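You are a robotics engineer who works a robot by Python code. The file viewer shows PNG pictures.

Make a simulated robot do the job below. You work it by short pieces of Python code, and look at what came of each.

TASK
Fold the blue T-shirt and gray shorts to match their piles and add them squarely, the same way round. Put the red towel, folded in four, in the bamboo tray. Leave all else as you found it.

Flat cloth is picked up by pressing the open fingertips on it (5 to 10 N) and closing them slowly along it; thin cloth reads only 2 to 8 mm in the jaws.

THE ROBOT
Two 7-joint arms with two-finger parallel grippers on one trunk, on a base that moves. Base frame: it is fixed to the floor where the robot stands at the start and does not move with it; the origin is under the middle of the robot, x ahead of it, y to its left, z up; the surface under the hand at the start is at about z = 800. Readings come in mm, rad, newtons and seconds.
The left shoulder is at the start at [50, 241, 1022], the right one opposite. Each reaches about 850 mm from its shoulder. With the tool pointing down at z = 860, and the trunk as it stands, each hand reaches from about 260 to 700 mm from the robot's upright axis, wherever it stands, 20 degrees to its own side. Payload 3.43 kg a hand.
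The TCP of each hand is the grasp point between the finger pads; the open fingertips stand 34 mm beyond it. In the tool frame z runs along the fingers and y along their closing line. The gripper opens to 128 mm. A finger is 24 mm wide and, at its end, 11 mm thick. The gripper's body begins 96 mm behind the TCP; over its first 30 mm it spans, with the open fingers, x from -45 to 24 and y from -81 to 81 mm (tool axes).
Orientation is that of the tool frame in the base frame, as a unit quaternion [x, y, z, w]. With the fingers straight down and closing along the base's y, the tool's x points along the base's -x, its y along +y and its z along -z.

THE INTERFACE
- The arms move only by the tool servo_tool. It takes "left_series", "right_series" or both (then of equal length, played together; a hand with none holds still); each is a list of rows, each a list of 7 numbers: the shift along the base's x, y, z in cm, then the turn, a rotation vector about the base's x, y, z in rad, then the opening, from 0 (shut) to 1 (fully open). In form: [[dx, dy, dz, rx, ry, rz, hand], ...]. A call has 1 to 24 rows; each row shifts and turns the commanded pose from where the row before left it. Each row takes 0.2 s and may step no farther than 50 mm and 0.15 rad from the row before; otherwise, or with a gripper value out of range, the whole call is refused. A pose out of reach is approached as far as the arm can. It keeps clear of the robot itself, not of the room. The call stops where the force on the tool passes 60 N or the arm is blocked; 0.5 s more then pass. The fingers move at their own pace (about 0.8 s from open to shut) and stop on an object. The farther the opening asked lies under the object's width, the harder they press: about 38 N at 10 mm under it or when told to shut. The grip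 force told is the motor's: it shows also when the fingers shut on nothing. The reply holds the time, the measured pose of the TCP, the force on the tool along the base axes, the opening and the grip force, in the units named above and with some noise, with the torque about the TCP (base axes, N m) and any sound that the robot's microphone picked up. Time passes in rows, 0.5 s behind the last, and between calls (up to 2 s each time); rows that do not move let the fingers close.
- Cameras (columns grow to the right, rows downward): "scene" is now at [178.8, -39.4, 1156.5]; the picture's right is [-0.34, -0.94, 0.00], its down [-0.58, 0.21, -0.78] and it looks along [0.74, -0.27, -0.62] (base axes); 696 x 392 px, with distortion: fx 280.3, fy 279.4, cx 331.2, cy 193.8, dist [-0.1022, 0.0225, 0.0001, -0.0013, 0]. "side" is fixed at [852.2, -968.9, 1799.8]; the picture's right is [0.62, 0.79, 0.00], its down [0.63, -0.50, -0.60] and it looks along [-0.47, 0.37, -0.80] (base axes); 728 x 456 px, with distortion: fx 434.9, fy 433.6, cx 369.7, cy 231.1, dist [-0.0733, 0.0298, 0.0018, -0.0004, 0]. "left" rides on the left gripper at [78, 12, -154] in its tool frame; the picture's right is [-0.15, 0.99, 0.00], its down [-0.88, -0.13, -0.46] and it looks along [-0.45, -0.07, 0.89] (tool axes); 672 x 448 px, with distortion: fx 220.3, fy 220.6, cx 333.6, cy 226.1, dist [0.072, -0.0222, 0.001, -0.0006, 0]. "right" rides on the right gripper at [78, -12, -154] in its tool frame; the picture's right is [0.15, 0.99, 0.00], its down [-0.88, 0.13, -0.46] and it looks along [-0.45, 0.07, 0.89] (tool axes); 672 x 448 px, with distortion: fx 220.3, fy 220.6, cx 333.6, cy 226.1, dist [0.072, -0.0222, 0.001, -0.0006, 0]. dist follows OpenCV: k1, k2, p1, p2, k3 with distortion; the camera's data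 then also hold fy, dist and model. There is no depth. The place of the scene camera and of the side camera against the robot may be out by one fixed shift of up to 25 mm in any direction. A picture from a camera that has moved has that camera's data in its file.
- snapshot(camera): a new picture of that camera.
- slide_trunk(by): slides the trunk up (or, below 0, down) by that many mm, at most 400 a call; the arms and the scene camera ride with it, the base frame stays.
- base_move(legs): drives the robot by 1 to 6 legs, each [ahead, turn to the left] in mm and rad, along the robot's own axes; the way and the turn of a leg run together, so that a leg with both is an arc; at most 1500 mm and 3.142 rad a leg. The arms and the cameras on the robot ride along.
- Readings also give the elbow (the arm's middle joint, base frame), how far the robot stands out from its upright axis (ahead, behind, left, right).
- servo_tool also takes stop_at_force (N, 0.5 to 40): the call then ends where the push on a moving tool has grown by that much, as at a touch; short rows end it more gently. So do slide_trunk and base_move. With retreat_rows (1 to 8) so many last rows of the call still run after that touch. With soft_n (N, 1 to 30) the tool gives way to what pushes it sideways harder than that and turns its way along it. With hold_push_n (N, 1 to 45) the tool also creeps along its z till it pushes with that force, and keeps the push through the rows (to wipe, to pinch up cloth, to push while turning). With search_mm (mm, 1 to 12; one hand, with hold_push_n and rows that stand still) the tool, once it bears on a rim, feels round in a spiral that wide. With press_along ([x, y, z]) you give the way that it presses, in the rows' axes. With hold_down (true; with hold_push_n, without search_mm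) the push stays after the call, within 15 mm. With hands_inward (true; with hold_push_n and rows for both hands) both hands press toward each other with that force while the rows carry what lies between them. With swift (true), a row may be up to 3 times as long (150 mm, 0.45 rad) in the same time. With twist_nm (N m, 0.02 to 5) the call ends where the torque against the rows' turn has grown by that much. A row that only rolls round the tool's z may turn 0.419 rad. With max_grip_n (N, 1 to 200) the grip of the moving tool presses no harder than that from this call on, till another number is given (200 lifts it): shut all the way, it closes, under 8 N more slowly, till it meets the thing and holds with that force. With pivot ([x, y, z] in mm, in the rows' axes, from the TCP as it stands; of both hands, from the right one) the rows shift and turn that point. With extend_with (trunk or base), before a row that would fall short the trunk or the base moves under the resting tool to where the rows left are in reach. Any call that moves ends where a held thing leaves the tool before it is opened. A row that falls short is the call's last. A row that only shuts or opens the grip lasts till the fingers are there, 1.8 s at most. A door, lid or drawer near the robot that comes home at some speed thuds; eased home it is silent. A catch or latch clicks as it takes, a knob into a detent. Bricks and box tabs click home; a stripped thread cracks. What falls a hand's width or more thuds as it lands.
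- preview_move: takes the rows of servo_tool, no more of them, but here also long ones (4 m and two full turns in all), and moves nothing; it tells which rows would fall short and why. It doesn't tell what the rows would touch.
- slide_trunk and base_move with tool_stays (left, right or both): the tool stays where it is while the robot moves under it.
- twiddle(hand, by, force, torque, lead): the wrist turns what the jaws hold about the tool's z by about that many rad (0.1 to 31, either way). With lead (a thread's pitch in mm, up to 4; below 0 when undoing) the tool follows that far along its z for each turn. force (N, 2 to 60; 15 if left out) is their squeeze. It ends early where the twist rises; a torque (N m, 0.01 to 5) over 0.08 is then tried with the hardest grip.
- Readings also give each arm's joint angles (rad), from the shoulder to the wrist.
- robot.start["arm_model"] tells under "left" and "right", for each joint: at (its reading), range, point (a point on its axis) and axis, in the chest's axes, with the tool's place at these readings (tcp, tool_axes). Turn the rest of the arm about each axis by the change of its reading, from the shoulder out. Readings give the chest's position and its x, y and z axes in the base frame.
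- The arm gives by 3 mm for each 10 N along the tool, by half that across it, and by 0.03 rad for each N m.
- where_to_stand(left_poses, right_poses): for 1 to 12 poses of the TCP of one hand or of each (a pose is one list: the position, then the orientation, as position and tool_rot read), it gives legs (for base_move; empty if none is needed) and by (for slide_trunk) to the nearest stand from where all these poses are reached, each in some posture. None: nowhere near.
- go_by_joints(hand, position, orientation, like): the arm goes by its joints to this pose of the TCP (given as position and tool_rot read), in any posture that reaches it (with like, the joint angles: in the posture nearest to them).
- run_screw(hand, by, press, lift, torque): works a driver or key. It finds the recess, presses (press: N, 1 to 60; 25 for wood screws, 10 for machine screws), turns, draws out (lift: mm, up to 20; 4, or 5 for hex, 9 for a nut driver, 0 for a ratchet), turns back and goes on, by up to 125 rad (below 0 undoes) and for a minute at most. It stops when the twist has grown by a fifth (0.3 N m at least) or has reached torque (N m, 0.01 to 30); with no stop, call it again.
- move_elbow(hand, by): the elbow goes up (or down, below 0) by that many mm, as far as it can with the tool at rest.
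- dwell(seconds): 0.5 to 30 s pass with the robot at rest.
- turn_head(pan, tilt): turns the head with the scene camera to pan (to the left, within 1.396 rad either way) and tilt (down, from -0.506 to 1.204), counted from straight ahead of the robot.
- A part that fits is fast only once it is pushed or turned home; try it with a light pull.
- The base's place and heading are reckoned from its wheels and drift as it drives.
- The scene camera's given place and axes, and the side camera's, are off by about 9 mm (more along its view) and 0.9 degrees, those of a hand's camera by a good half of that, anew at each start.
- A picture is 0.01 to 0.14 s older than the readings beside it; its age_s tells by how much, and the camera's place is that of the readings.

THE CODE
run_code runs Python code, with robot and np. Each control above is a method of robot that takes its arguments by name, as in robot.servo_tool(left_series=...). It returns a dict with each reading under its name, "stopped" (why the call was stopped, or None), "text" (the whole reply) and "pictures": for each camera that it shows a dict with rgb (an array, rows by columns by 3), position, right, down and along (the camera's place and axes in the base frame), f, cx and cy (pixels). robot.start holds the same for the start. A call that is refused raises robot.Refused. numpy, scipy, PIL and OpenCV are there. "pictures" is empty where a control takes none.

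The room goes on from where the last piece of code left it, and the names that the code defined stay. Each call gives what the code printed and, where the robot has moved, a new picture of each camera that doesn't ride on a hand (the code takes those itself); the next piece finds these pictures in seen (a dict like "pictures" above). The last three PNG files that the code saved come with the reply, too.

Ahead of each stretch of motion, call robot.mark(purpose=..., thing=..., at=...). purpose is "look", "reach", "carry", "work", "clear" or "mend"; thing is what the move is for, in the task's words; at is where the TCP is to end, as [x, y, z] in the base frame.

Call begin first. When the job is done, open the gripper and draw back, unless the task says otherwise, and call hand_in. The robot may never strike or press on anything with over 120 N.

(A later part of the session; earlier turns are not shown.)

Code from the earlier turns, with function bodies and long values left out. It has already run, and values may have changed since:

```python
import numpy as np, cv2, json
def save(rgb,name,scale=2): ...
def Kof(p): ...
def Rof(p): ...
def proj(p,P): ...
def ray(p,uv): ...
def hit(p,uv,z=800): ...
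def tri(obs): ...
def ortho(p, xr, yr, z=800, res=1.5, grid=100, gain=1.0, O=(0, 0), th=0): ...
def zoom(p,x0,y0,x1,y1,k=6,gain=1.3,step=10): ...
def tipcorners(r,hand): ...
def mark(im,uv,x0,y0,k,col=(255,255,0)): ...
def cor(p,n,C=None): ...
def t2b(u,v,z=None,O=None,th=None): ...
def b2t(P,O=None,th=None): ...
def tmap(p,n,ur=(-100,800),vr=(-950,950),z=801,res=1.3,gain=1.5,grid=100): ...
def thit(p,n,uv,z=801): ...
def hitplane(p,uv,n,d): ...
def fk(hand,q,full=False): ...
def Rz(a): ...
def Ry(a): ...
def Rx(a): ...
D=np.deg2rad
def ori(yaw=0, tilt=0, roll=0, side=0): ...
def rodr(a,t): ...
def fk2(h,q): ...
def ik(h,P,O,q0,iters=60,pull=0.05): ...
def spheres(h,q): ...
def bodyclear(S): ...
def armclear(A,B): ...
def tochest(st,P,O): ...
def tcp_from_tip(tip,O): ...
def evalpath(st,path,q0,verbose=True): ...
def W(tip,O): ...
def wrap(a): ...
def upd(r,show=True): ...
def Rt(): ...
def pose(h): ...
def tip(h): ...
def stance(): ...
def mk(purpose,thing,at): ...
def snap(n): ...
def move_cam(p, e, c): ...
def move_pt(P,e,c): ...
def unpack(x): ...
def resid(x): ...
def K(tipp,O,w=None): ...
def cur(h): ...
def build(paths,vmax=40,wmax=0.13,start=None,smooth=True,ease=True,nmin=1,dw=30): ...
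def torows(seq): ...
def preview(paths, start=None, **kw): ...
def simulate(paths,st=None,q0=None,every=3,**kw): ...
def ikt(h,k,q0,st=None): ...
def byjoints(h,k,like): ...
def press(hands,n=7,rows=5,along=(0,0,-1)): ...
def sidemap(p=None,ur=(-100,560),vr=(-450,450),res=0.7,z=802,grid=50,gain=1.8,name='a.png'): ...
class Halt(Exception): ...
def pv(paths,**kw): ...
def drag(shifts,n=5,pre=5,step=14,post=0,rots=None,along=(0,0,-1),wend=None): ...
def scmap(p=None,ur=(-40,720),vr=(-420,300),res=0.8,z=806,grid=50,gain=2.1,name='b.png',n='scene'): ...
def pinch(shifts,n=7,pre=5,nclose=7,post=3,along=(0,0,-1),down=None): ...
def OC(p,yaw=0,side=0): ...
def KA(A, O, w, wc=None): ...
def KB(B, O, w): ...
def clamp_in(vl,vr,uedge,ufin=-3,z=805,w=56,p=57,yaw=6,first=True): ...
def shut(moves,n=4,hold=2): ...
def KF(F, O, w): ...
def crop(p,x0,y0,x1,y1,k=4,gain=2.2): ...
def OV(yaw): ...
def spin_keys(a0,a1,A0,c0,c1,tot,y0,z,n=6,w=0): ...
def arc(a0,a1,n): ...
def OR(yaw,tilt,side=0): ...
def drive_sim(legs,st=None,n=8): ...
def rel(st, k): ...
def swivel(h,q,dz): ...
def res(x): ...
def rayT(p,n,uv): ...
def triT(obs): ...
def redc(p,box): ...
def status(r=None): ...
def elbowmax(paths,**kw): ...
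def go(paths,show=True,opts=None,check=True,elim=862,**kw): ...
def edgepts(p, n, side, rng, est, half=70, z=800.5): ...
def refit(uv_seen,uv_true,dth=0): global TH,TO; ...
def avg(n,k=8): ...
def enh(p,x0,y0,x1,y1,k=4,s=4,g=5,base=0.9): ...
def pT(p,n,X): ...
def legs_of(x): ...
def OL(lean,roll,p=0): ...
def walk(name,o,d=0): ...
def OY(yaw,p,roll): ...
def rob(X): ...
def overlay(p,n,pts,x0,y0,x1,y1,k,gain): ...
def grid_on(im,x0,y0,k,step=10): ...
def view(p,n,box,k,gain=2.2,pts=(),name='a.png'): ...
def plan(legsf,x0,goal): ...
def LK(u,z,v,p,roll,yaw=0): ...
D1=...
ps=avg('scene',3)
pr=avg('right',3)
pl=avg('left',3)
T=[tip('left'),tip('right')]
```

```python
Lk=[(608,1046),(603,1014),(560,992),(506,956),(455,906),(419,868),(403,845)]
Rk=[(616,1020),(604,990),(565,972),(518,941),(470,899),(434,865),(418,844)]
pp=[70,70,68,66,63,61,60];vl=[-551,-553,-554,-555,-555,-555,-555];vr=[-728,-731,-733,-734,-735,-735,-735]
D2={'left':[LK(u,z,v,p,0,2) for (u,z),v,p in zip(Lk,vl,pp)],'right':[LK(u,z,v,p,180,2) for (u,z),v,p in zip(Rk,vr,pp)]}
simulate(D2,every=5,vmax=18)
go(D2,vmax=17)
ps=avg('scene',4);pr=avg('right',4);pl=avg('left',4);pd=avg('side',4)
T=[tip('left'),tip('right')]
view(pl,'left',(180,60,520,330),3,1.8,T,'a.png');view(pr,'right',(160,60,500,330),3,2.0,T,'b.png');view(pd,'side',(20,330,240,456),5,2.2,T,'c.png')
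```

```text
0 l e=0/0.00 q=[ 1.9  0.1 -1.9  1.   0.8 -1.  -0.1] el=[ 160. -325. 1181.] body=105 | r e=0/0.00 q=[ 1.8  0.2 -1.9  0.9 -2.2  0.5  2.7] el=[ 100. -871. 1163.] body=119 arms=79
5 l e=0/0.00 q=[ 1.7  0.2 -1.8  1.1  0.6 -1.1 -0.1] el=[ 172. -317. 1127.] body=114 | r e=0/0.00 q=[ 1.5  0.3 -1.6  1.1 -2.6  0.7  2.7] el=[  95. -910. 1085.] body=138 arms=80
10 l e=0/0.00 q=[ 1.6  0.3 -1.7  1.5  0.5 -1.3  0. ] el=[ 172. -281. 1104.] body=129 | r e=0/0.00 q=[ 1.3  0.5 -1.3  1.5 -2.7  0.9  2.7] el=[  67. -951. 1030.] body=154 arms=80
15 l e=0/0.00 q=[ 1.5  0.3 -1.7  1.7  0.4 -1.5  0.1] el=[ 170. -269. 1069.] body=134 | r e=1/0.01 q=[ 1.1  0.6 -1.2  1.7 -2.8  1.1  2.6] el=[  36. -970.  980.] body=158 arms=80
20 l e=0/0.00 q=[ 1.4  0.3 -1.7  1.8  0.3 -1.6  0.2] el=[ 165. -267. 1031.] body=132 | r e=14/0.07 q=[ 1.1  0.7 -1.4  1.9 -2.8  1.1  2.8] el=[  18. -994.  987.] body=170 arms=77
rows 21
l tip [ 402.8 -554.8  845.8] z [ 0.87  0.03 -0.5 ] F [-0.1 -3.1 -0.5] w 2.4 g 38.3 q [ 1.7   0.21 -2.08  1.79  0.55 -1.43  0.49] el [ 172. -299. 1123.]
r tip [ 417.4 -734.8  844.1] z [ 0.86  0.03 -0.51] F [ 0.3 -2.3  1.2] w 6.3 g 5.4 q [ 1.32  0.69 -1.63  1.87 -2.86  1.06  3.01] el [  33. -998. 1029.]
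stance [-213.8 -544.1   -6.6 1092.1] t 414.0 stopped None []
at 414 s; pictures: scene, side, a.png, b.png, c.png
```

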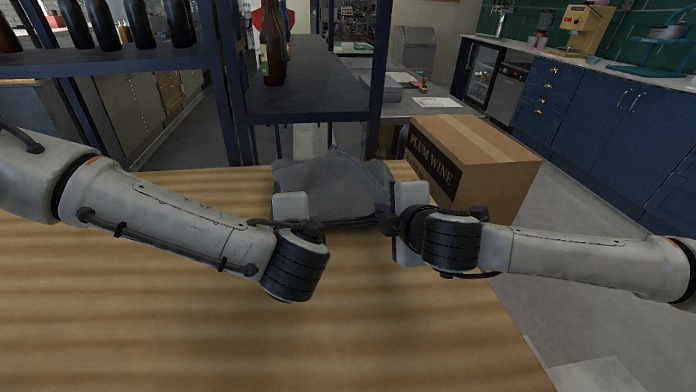

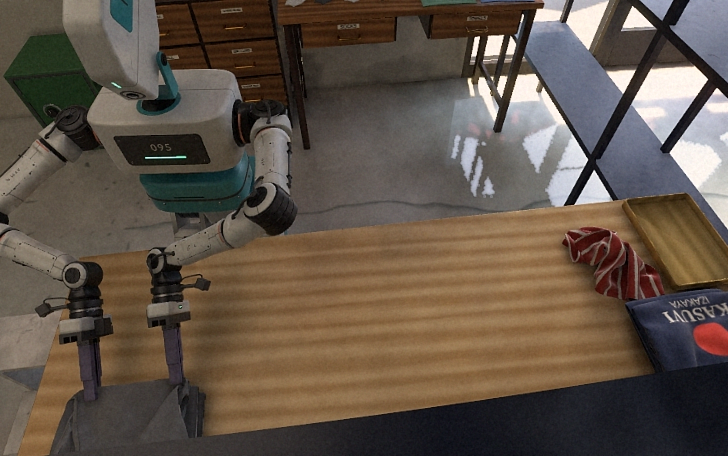

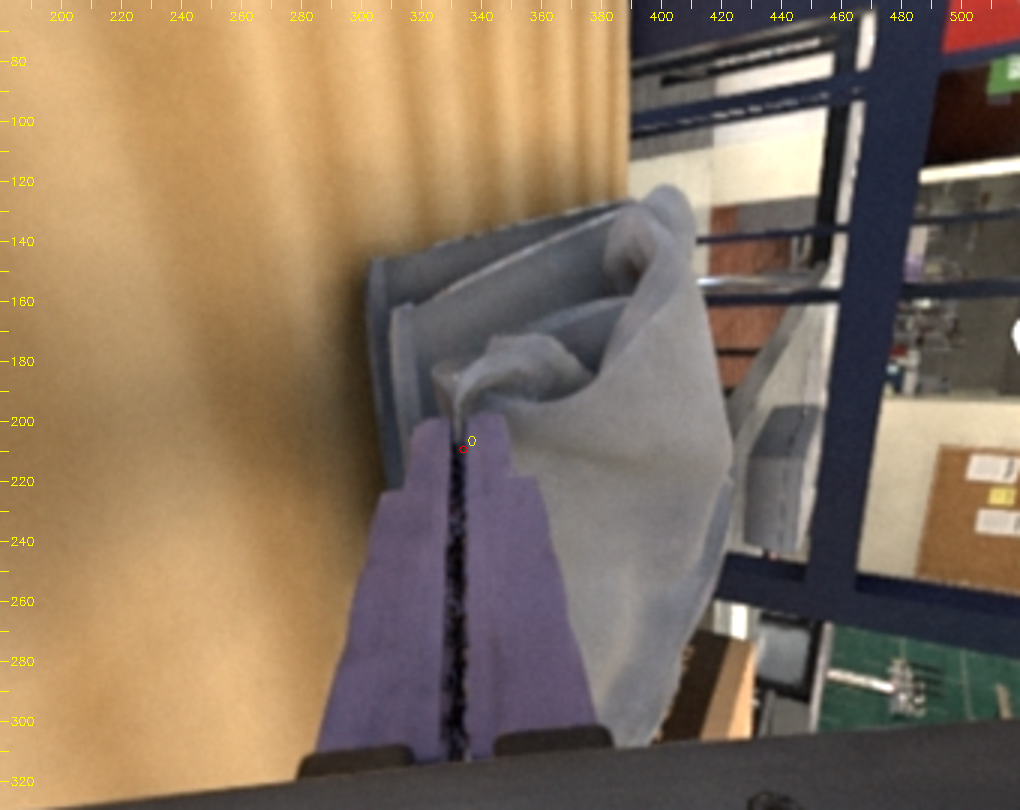

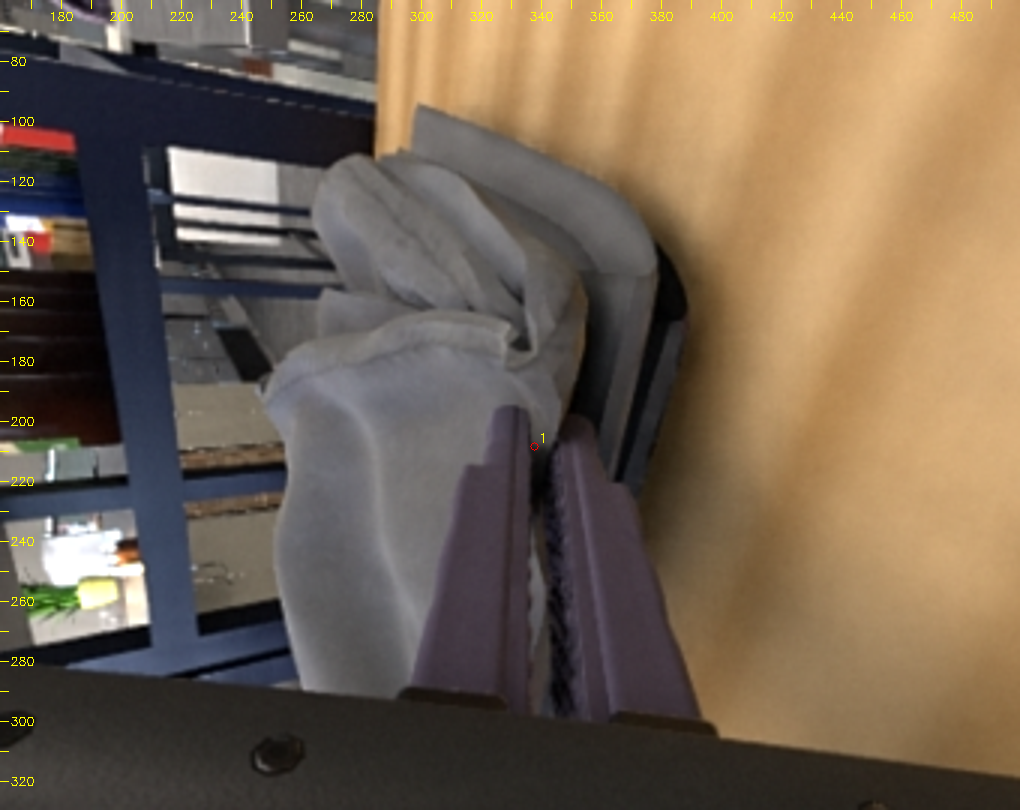

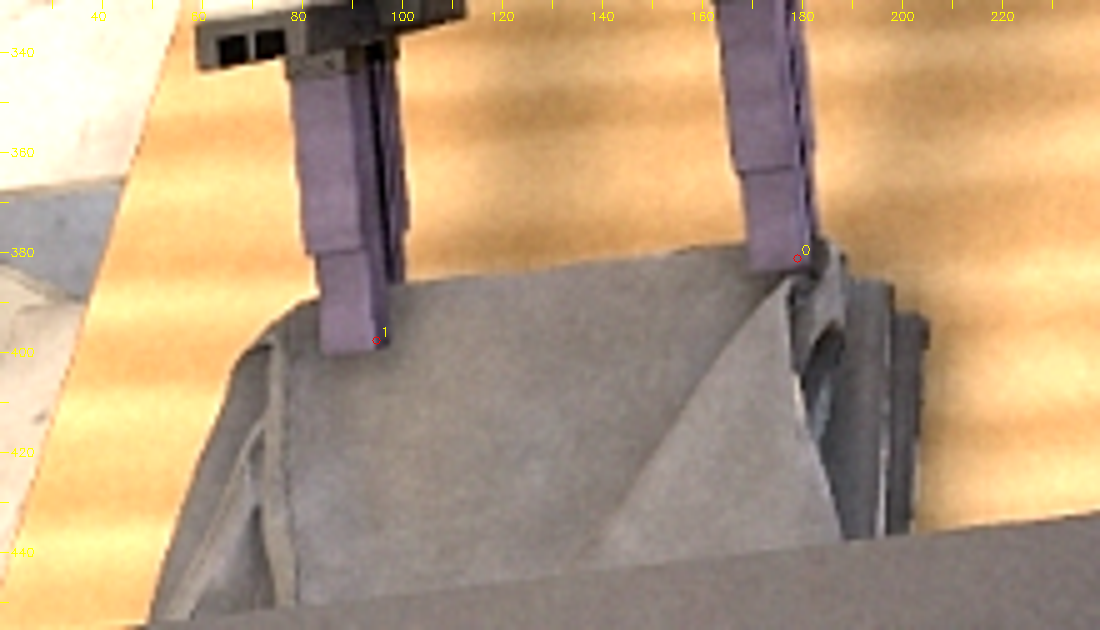

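```python
ps=avg('scene',12);pr=avg('right',10);pl=avg('left',10)
view(ps,'scene',(255,130,415,235),8,2.8,T,'c.png');view(pl,'left',(290,105,450,320),5,1.8,T,'a.png');view(pr,'right',(230,85,400,300),5,2.0,T,'b.png')
print(triT([(pl,'left',(423,213)),(pr,'right',(251,245))]))
```

```text
(array([ 551.8, -615.3,  893.7]), [0.0, 0.0])
at 414 s; pictures: c.png, a.png, b.png
```

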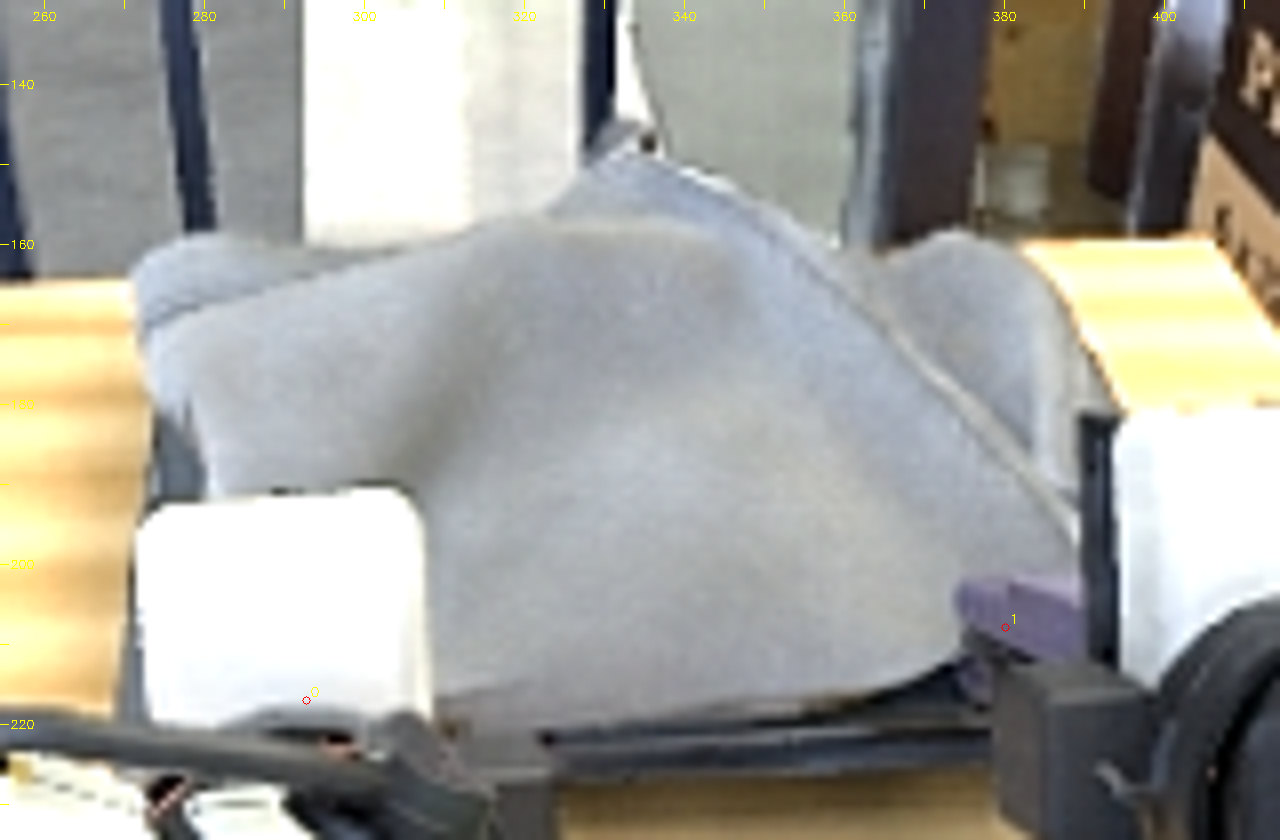

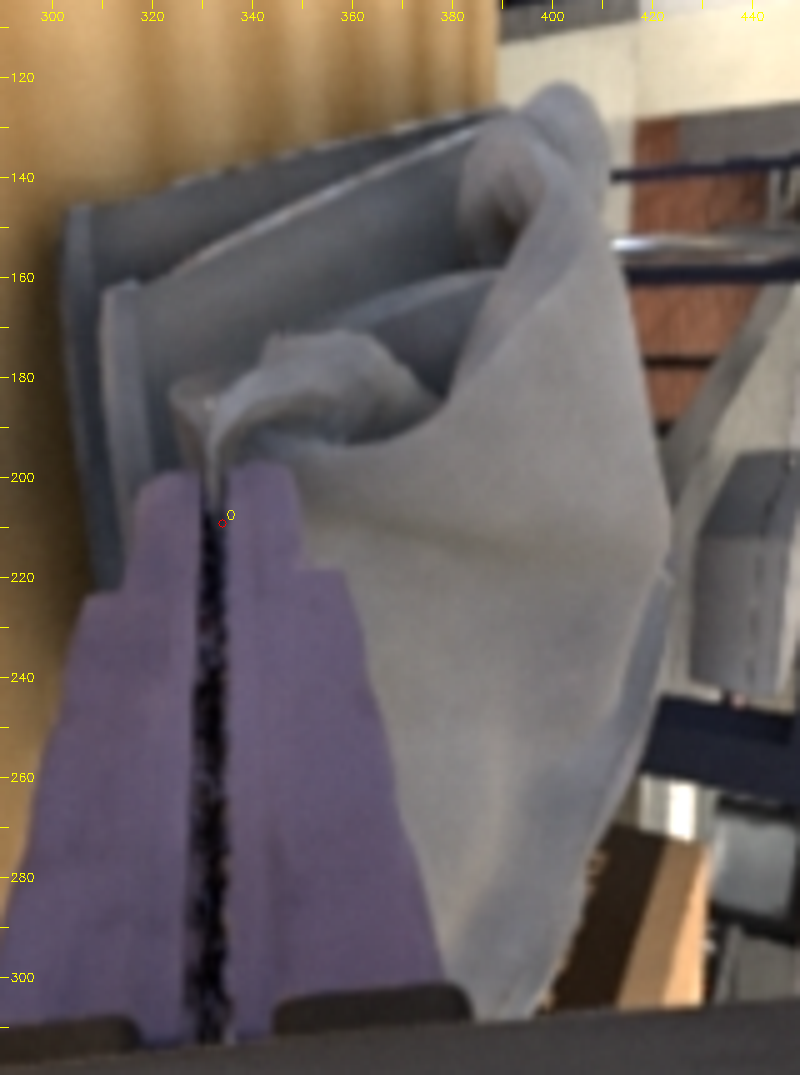

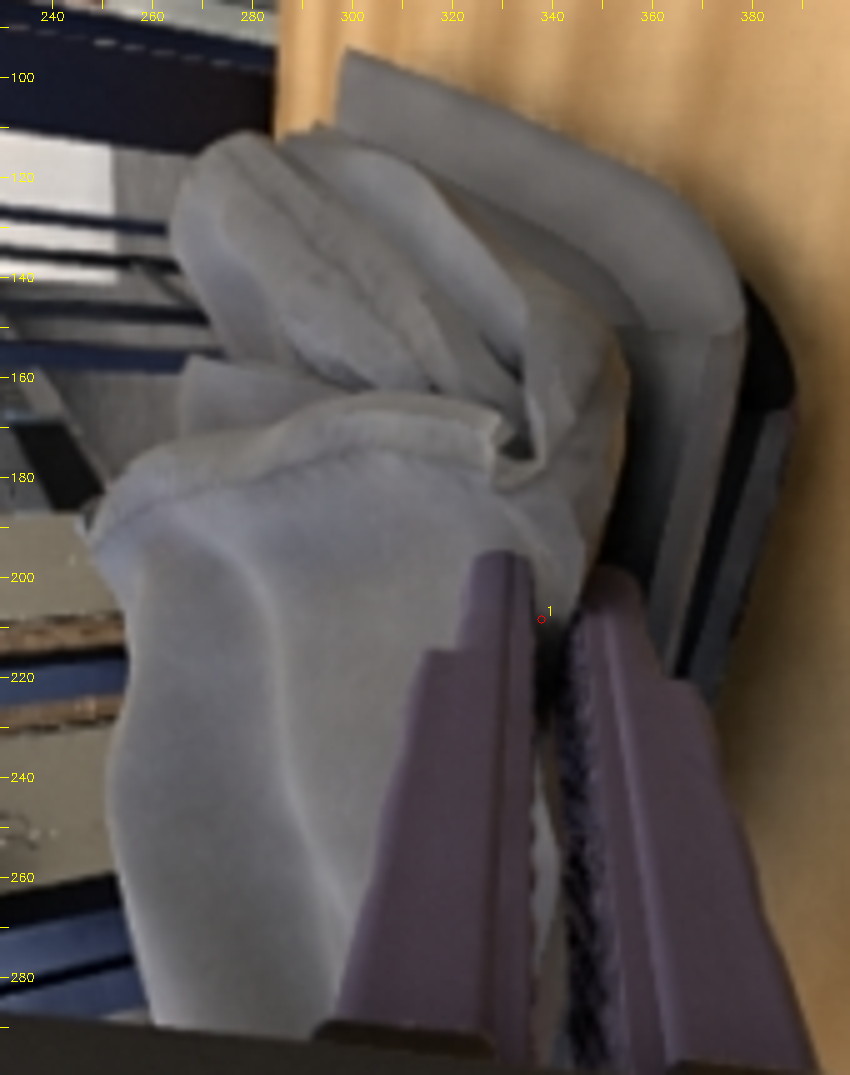

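```python
ks=[(430,880,60),(490,965,62),(545,1060,66),(548,1132,66),(470,1152,56),(345,1138,44),(320,1100,40),(272,1056,36),(205,986,28),(152,912,18),(122,850,10)]
E1={'left':[LK(u-(8 if i<2 or i>7 else 0),z+(10 if 1<i<8 else 0),-555,p,0,1) for i,(u,z,p) in enumerate(ks)],'right':[LK(u+10,z-(4 if 1<i<8 else 0),-734,p,180,1) for i,(u,z,p) in enumerate(ks)]}
simulate(E1,every=6,vmax=26)
mk('mend','gray shorts: hems curled under',(20,-545,865))
go(E1,vmax=25)
ps=avg('scene',3);pr=avg('right',3);pl=avg('left',3)
save(np.clip(ps['rgb']*2.0,0,255),'a.png',2);save(np.clip(pr['rgb']*1.7,0,255),'c.png',1.5);save(np.clip(pl['rgb']*1.7,0,255),'b.png',1.5)
```

```text
0 l e=0/0.00 q=[ 1.7  0.2 -2.1  1.8  0.5 -1.4  0.5] el=[ 173. -295. 1116.] body=123 | r e=7/0.03 q=[ 1.3  0.7 -1.6  1.9 -2.8  1.1  3. ] el=[  27. -997. 1017.] body=173 arms=79
6 l e=0/0.00 q=[ 1.7  0.3 -1.8  1.6  0.6 -1.3  0.1] el=[ 168. -272. 1140.] body=131 | r e=0/0.00 q=[ 1.3  0.5 -1.2  1.6 -2.7  1.1  2.6] el=[  61. -957. 1026.] body=156 arms=80
12 l e=0/0.00 q=[ 1.8  0.2 -1.6  1.3  0.7 -1.3 -0.2] el=[ 163. -293. 1172.] body=120 | r e=0/0.00 q=[ 1.5  0.4 -1.2  1.3 -2.5  1.1  2.4] el=[  91. -919. 1089.] body=142 arms=80
18 l e=0/0.00 q=[ 2.   0.2 -1.5  1.4  1.1 -1.6 -0.4] el=[ 143. -287. 1226.] body=114 | r e=0/0.00 q=[ 1.8  0.5 -1.2  1.4 -2.1  1.4  2.4] el=[  71. -940. 1163.] body=149 arms=80
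24 l e=0/0.00 q=[ 2.1  0.3 -1.5  1.7  1.4 -1.7 -0.1] el=[ 124. -264. 1254.] body=109 | r e=0/0.00 q=[ 1.9  0.6 -1.3  1.8 -1.8  1.6  2.6] el=[  33. -985. 1180.] body=167 arms=80
30 l e=0/0.00 q=[ 2.1  0.3 -1.6  2.   1.6 -1.6  0.3] el=[ 124. -262. 1254.] body=48 | r e=0/0.00 q=[ 1.9  0.8 -1.4  2.2 -1.6  1.6  2.8] el=[    3. -1018.  1172.] body=129 arms=80
36 l e=0/0.00 q=[ 1.9  0.3 -1.7  2.2  1.6 -1.4  0.4] el=[ 155. -277. 1195.] body=79 | r e=0/0.00 q=[ 1.8  0.8 -1.6  2.3 -1.6  1.5  2.9] el=[    6. -1025.  1135.] body=117 arms=80
37 l e=0/0.00 q=[ 1.9  0.3 -1.8  2.2  1.6 -1.4  0.4] el=[ 158. -278. 1186.] body=78 | r e=0/0.00 q=[ 1.7  0.8 -1.7  2.3 -1.6  1.5  2.9] el=[    7. -1025.  1129.] body=116 arms=80
rows 38
l tip [ 114.6 -556.1  849.4] z [ 0.17  0.   -0.99] F [-1.1  0.6  1.2] w 2.4 g 38.1 q [ 1.9   0.28 -1.76  2.17  1.62 -1.39  0.43] el [ 157. -278. 1185.]
r tip [ 132.7 -734.4  850.8] z [ 0.18  0.01 -0.98] F [0.3 0.8 1.4] w 5.9 g 4.9 q [ 1.48  0.8  -1.37  2.31 -1.71  1.68  2.93] el [   14. -1024.  1074.]
stance [-213.8 -544.1   -6.6 1091.1] t 423.9 stopped None []
at 424 s; pictures: scene, side, a.png, c.png, b.png
```

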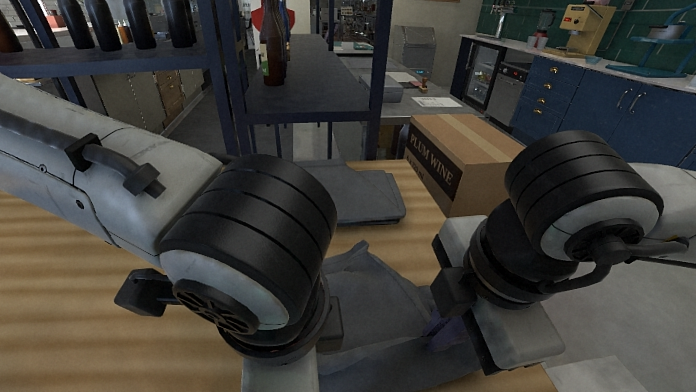

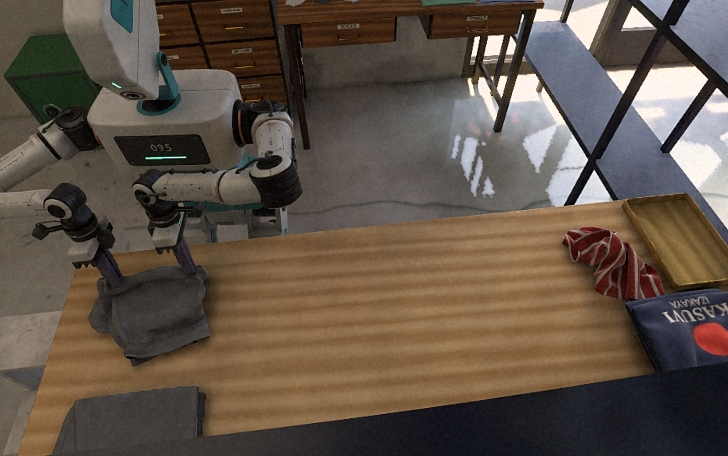

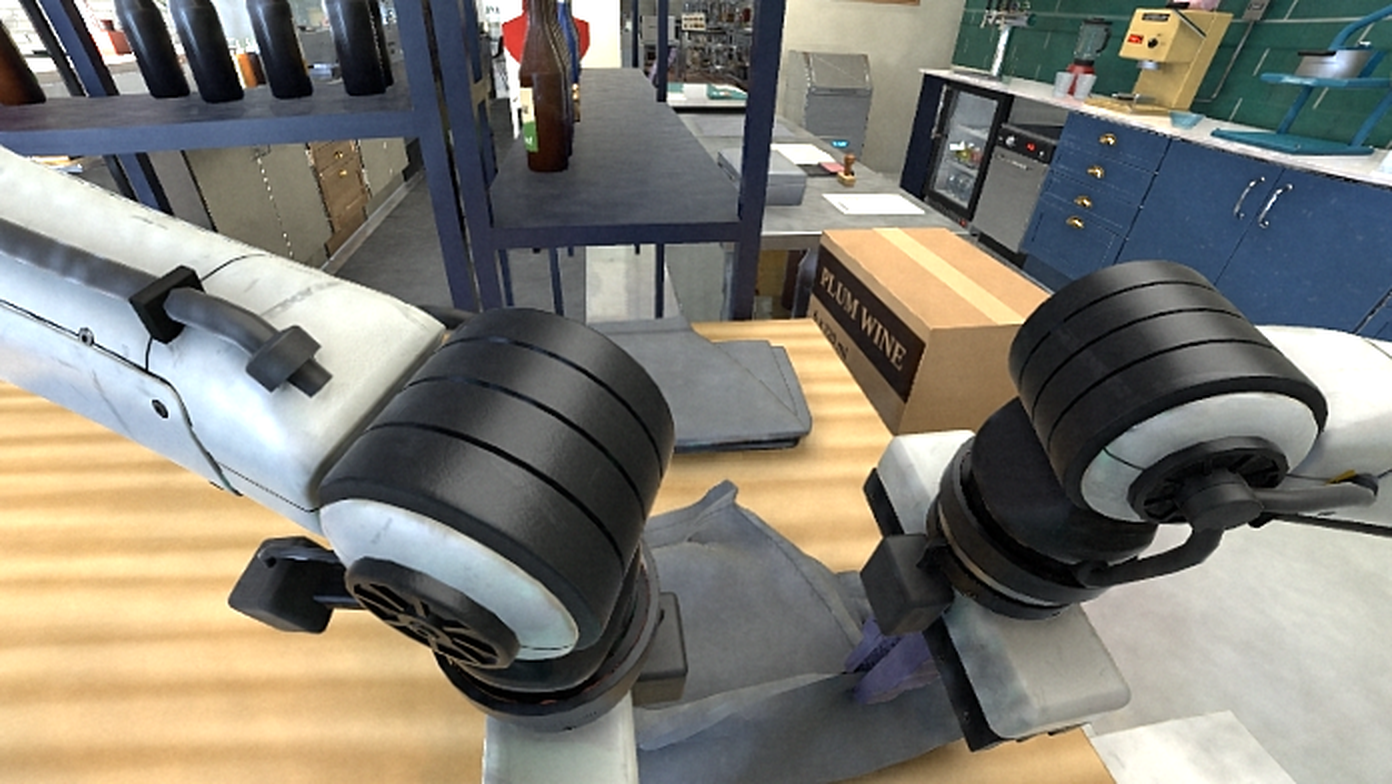

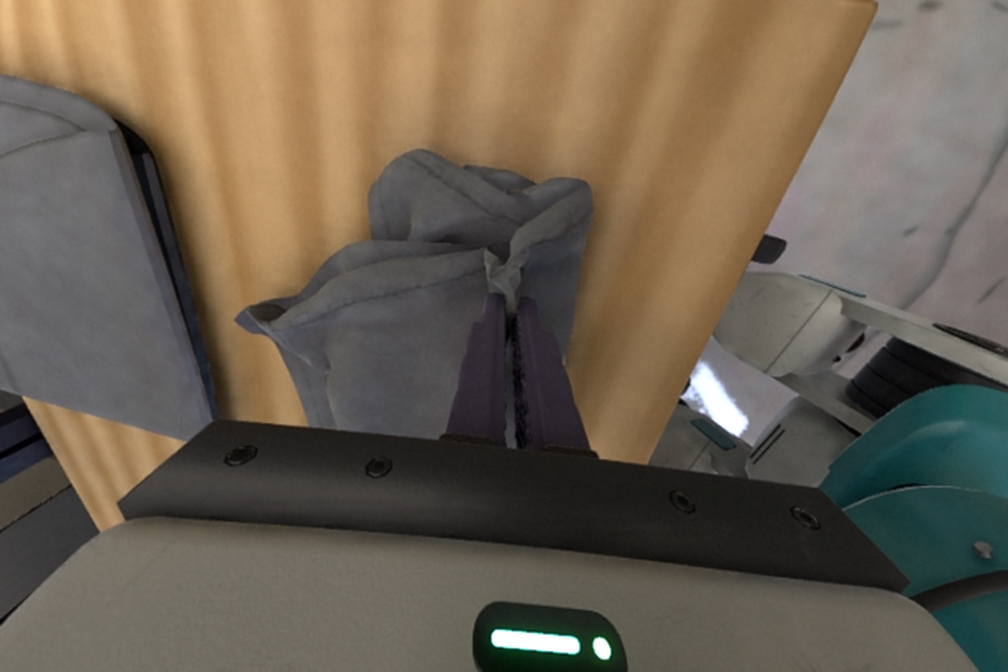

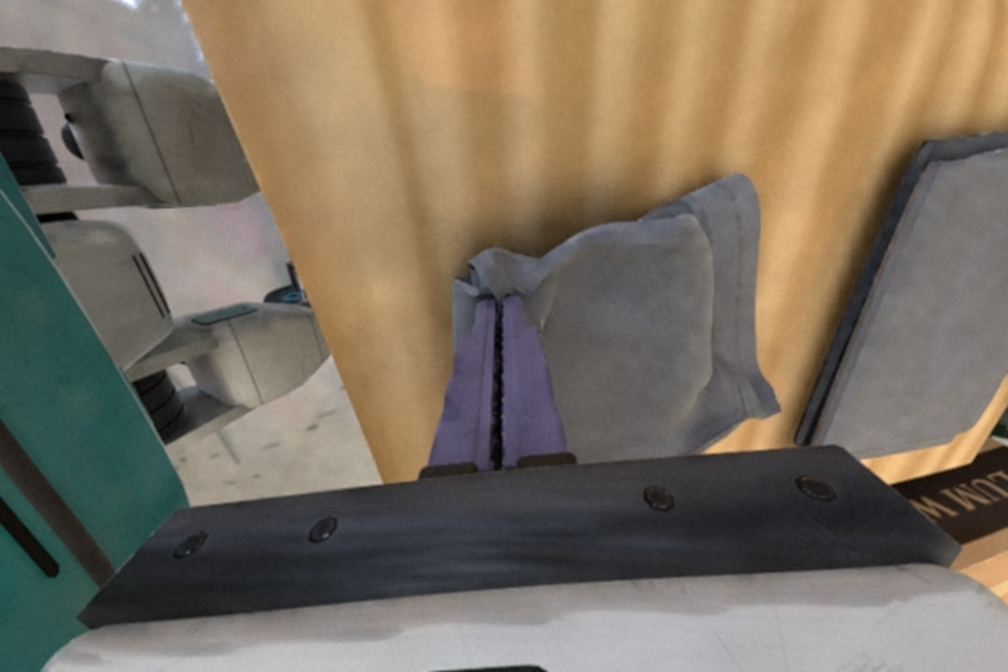

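```python
r=robot.base_move(legs=[[-135,float(D(3))]]);upd(r)
ps=avg('scene',3);pr=avg('right',4);pl=avg('left',4);pd=avg('side',6)
T=[tip('left'),tip('right')]
view(pd,'side',(60,200,240,400),5,2.2,T,'a.png');save(np.clip(pr['rgb']*1.7,0,255),'c.png',1.5);save(np.clip(pl['rgb']*1.7,0,255),'b.png',1.5)
```

```text
l tip [ -15.7 -527.5  849.4] z [ 0.17  0.01 -0.99] F [-0.  -0.1 -0.8] w 2.4 g 38.1 q [ 1.9   0.28 -1.76  2.17  1.62 -1.39  0.43] el [  12. -247. 1185.]
r tip [  11.7 -704.1  850.9] z [ 0.18  0.01 -0.98] F [-0.4  0.1 -0.6] w 5.9 g 4.5 q [ 1.48  0.8  -1.37  2.32 -1.71  1.68  2.93] el [  -90. -1000.  1073.]
stance [-344.4 -535.    -3.1 1091.1] t 425.7 stopped None []
at 426 s; pictures: scene, side, a.png, c.png, b.png
```

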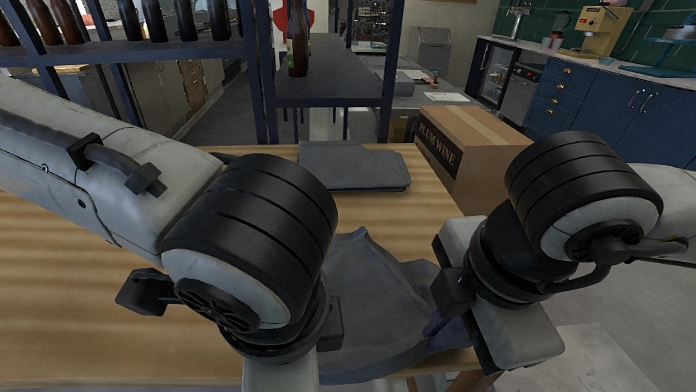

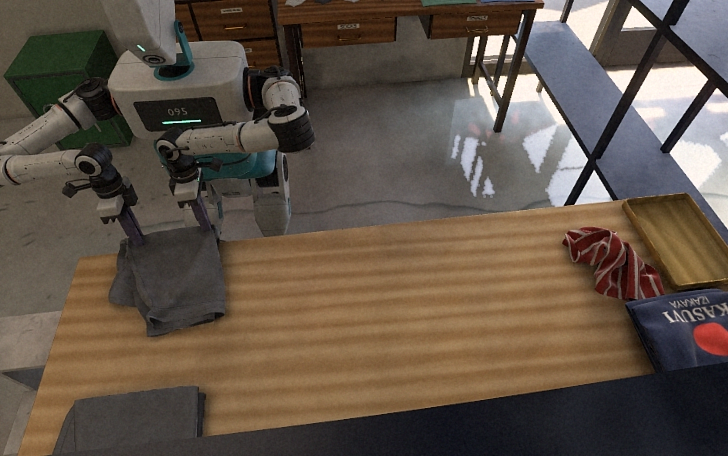

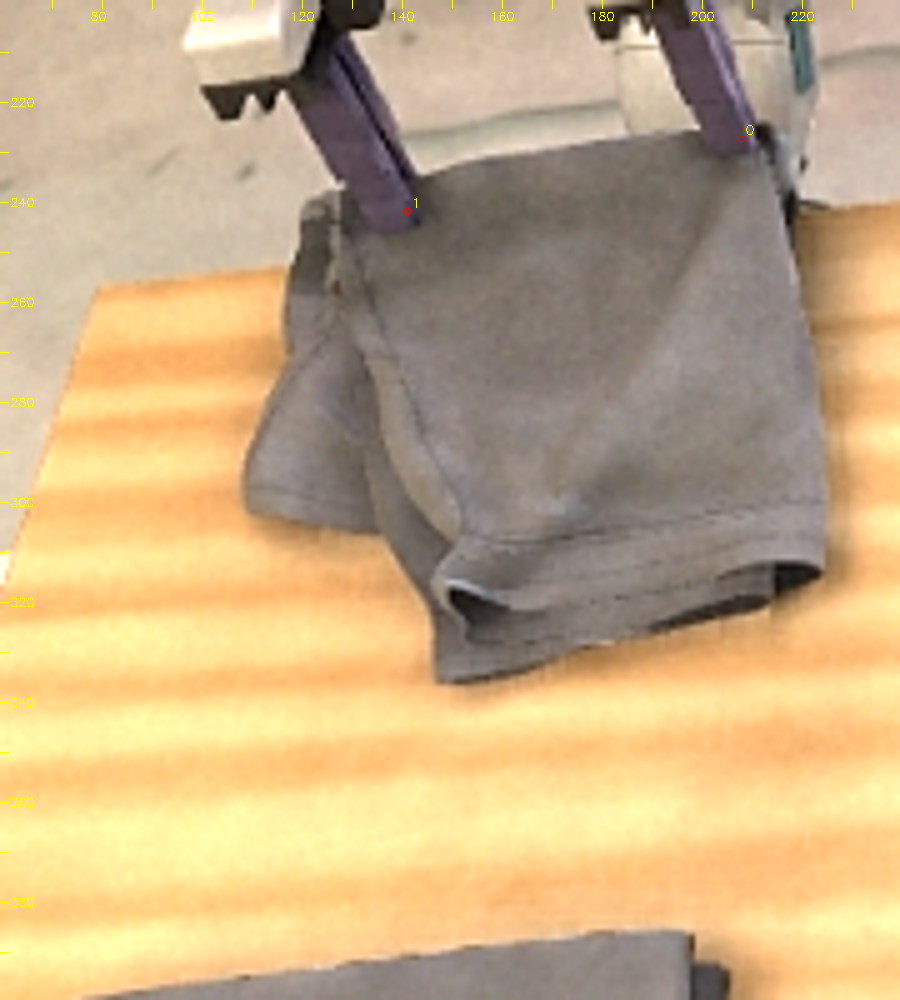

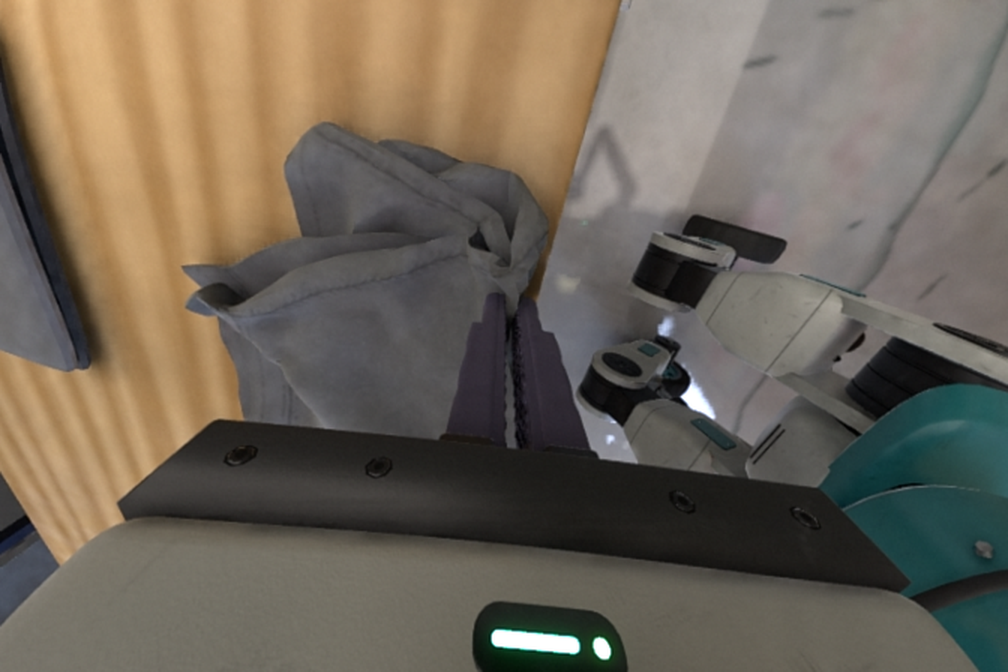

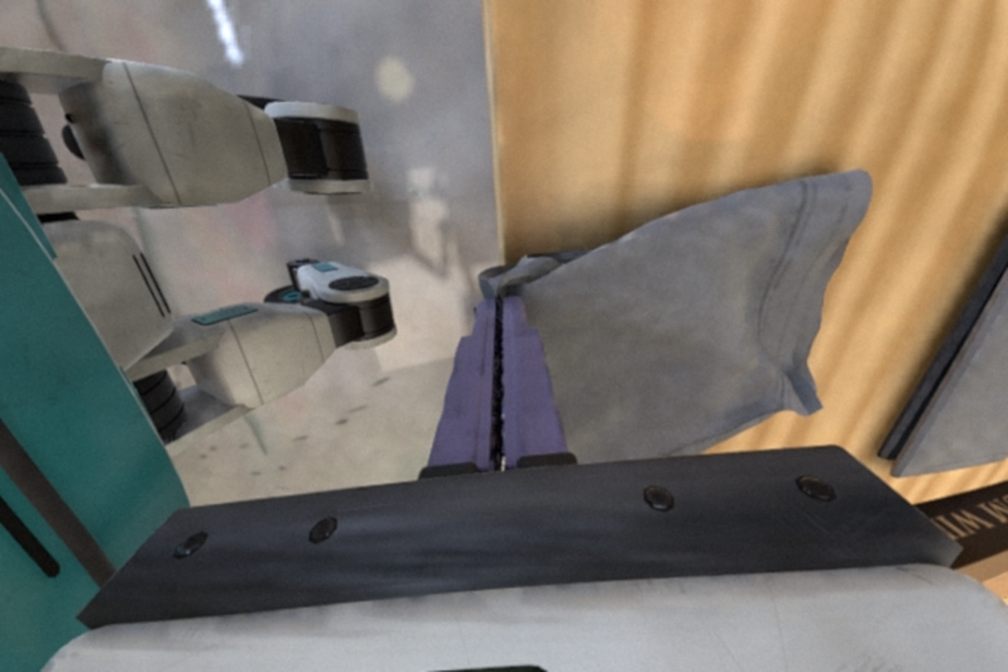

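```python
print('fold corner',triT([(pd,'side',(224,314)),(pl,'left',(870/1.5,178/1.5))]))
print('lower corner',triT([(pd,'side',(147,336)),(pr,'right',(183/1.5,267/1.5))]))
print('hook',triT([(pd,'side',(148.5,316.5)),(pr,'right',(187/1.5,305/1.5)),(pl,'left',(822/1.5,408/1.5))]),triT([(pr,'right',(187/1.5,305/1.5)),(pl,'left',(822/1.5,408/1.5)),(ps,'scene',(364,228))]))
pd=avg('side',10);pr=avg('right',8);pl=avg('left',8)
save(tmap(pd,'side',(-40,330),(-820,-440),z=808,res=0.4,gain=2.0,grid=25),'a.png',1)
view(pr,'right',(105,70,385,300),4,2.2,T,'b.png');view(pl,'left',(400,95,600,320),5,1.9,T,'c.png')
for n_,p_ in(('right',pr),('left',pl)):
    for sd_,rng,est in(('near',(-850,-200),0),('right',(40,660),-900)):
        E=edgepts(p_,n_,sd_,rng,est,50)
        if len(E)>2: print(n_,sd_,E.round().tolist())
```

```text
fold corner (array([ 238.2, -476.7,  820.2]), [2.7, 2.7])
lower corner (array([ 272.4, -655.4,  817.6]), [1.6, 1.6])
hook (array([ 237.1, -644.7,  849.3]), [1.7, 2.0, 0.5]) (array([ 233.3, -644.4,  849.8]), [0.7, 2.4, 3.0])
left right [[491.0, -869.0], [547.0, -903.0], [604.0, -904.0], [660.0, -906.0]]
at 426 s; pictures: a.png, b.png, c.png
```

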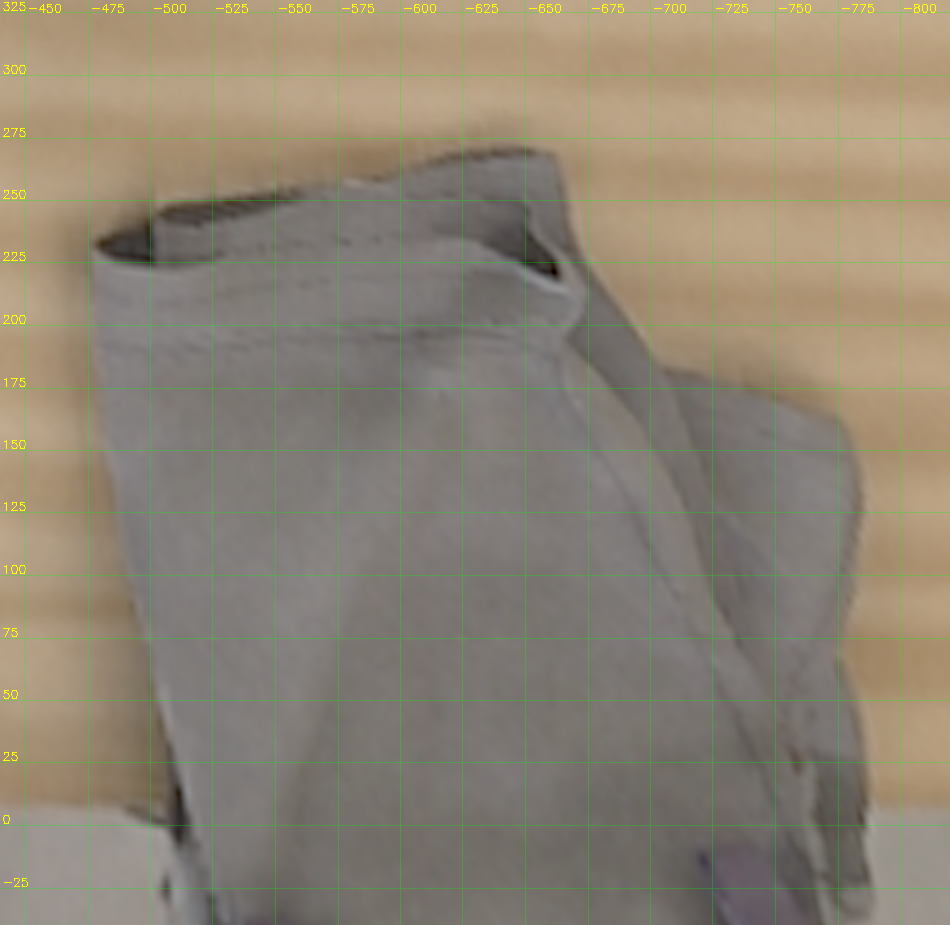

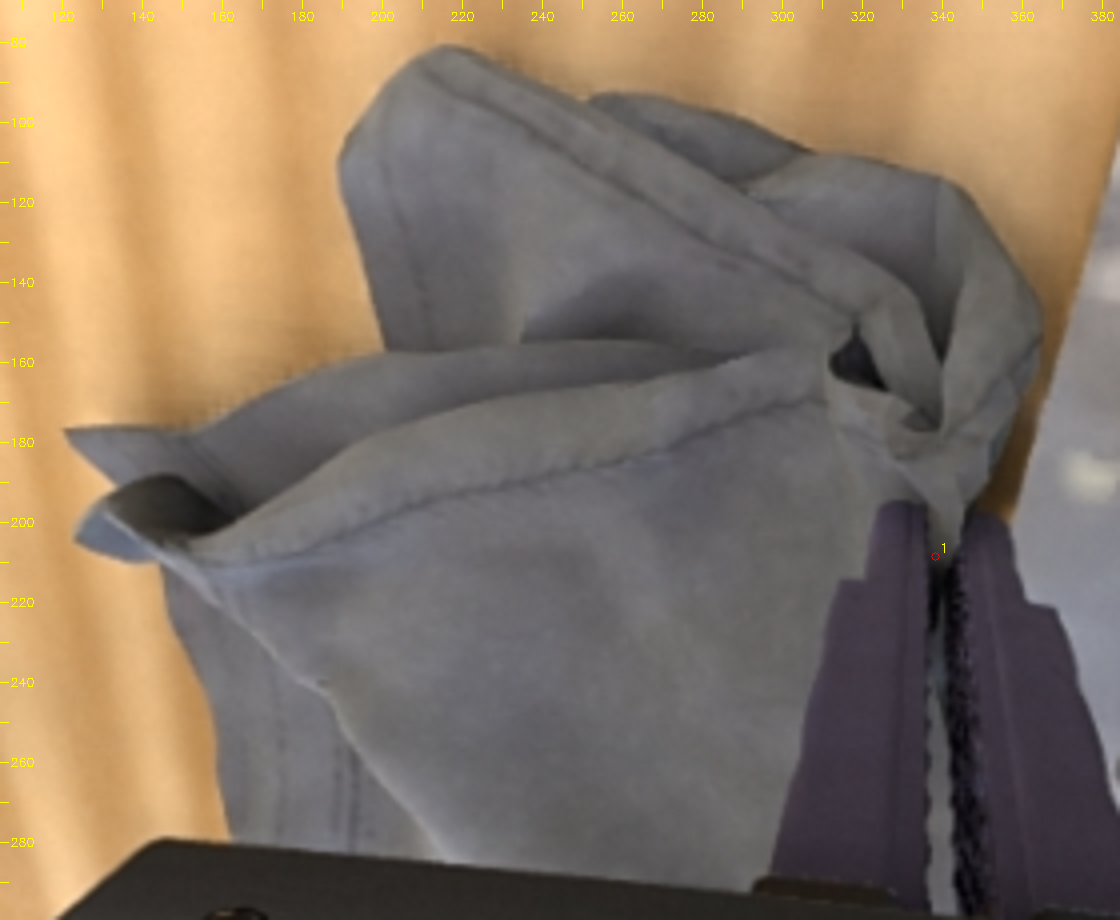

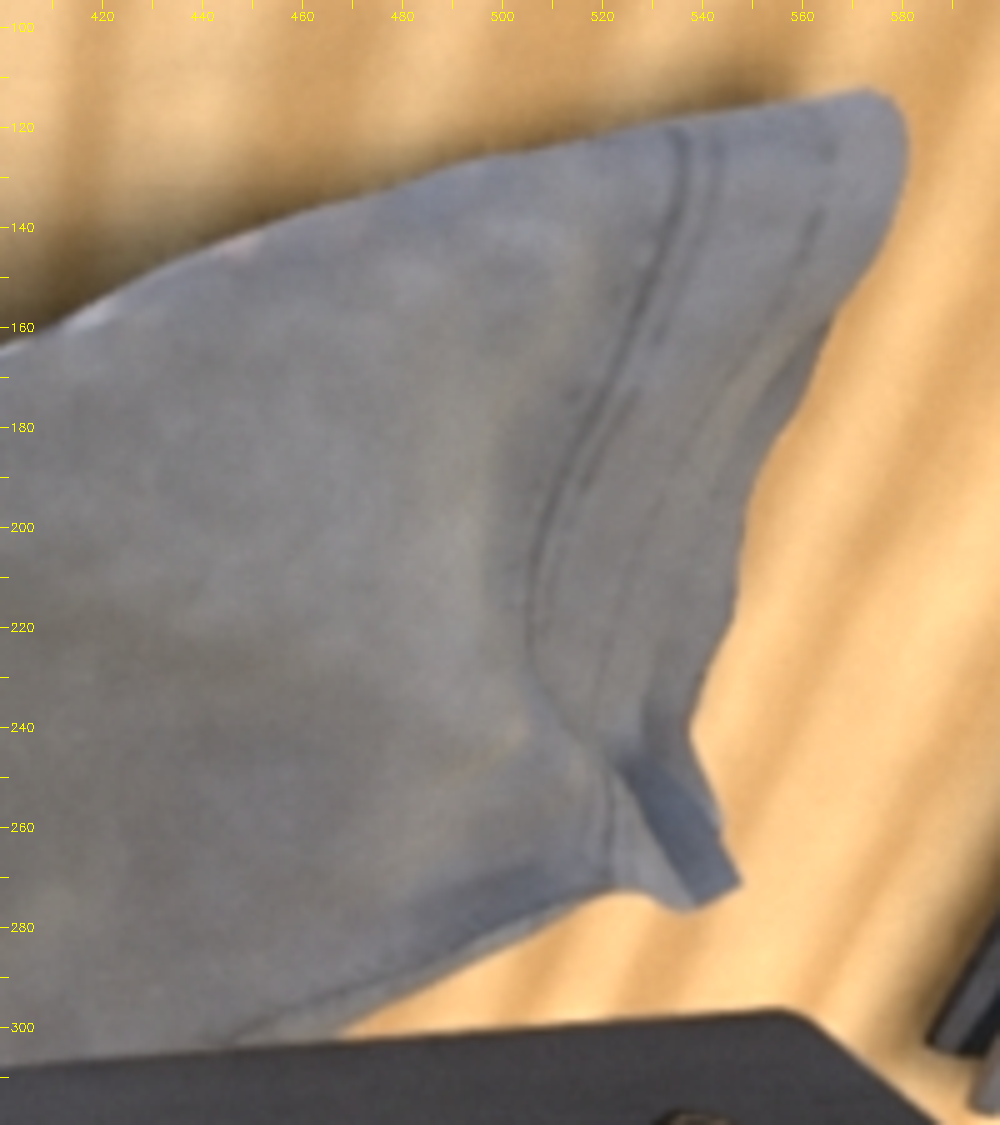

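```python
tl,Ol=tip('left'),pose('left')[1];tr,Or=tip('right'),pose('right')[1]
GL=OR(-22,50,-4.5);GR=OR(22,50,4.0)
W1={'left':[K(tl+[6,0,-10],Ol,22),K(tl+[12,2,28],Ol,34),K((110,-490,910),ori(-10,28,140),50),K((212,-488,872),GL,56)],
    'right':[K(tr+[4,0,-12],Or,24),K(tr+[8,-2,30],Or,36),K((120,-695,912),ori(10,28,222),60),K((216,-668,874),GR,72)]}
W2={'left':[K((229,-496,815),GL,54),K((221,-516,815),GL,10)],'right':[K((232,-659,815),GR,70),K((221,-631,815),GR,10)]}
simulate({h:W1[h]+W2[h] for h in W1},every=4,vmax=30,dw=14)
pv({h:W1[h]+W2[h] for h in W1},vmax=30,dw=14)
mk('reach','gray shorts: waistband ends',(200,-505,835))
go(W1,vmax=30,dw=14)
ps=avg('scene',4);pr=avg('right',4);pl=avg('left',4);pd=avg('side',6)
T=[tip('left'),tip('right')]
save(tmap(pd,'side',(-40,330),(-820,-440),z=808,res=0.45,gain=2.0,grid=25),'a.png',1)
view(pl,'left',(200,120,480,330),4,1.9,T,'b.png');view(pr,'right',(200,120,480,330),4,2.2,T,'c.png')
```

```text
0 l e=0/0.00 q=[ 1.9  0.3 -1.8  2.2  1.6 -1.4  0.4] el=[  11. -246. 1184.] body=79 | r e=0/0.00 q=[ 1.5  0.8 -1.4  2.3 -1.7  1.7  2.9] el=[  -91. -1001.  1078.] body=114 arms=79
4 l e=0/0.00 q=[ 1.9  0.3 -1.7  2.1  1.7 -1.4  0.3] el=[   5. -237. 1196.] body=90 | r e=0/0.00 q=[ 1.6  0.8 -1.4  2.3 -1.6  1.6  2.9] el=[  -92. -1001.  1110.] body=122 arms=80
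8 l e=0/0.00 q=[ 2.   0.4 -1.7  2.2  1.6 -1.5 -0.2] el=[  -5. -216. 1208.] body=89 | r e=0/0.00 q=[ 1.8  0.8 -1.5  2.3 -1.7  1.6  2.5] el=[ -93. -999. 1136.] body=141 arms=57
12 l e=0/0.00 q=[ 2.   0.5 -1.8  2.2  1.4 -1.4 -0.8] el=[ -15. -177. 1197.] body=121 | r e=0/0.00 q=[ 1.8  0.8 -1.6  2.2 -1.8  1.4  2. ] el=[  -97. -1002.  1138.] body=164 arms=62
16 l e=0/0.00 q=[ 1.9  0.6 -1.8  2.2  1.1 -1.3 -1.2] el=[ -20. -149. 1170.] body=148 | r e=0/0.00 q=[ 1.7  0.9 -1.6  2.2 -2.1  1.2  1.6] el=[ -103. -1010.  1120.] body=178 arms=76
20 l e=0/0.00 q=[ 1.7  0.7 -1.9  2.1  0.6 -1.  -1.7] el=[ -33. -113. 1120.] body=178 | r e=0/0.00 q=[ 1.5  0.9 -1.7  2.1 -2.4  0.9  1.1] el=[ -112. -1020.  1084.] body=196 arms=122
24 l e=0/0.00 q=[ 1.5  0.7 -1.8  2.   0.5 -1.  -1.7] el=[ -21. -129. 1067.] body=176 | r e=0/0.00 q=[ 1.3  0.8 -1.6  2.  -2.5  0.8  1.1] el=[  -98. -1001.  1034.] body=187 arms=91
27 l e=0/0.00 q=[ 1.4  0.7 -1.8  2.   0.5 -1.  -1.7] el=[ -18. -137. 1054.] body=172 | r e=0/0.00 q=[ 1.3  0.8 -1.6  2.  -2.6  0.9  1.1] el=[ -92. -991. 1020.] body=181 arms=58
27 every row is in reach
rows 21
l tip [ 211.7 -488.6  871.5] z [ 0.69 -0.33 -0.64] F [-1.5 -3.3 -0.2] w 55.6 g 0.1 q [ 1.86  0.71 -2.06  2.15  0.63 -0.9  -1.54] el [ -31. -123. 1152.]
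r tip [ 215.3 -667.9  873.8] z [ 0.7   0.33 -0.64] F [-0.9 -1.1  0. ] w 72.4 g 0.0 q [ 1.44  0.9  -1.57  2.09 -2.38  0.91  1.05] el [ -115. -1020.  1063.]
stance [-345.  -535.    -3.1 1091.1] t 430.4 stopped None []
at 430 s; pictures: scene, side, a.png, b.png, c.png
```

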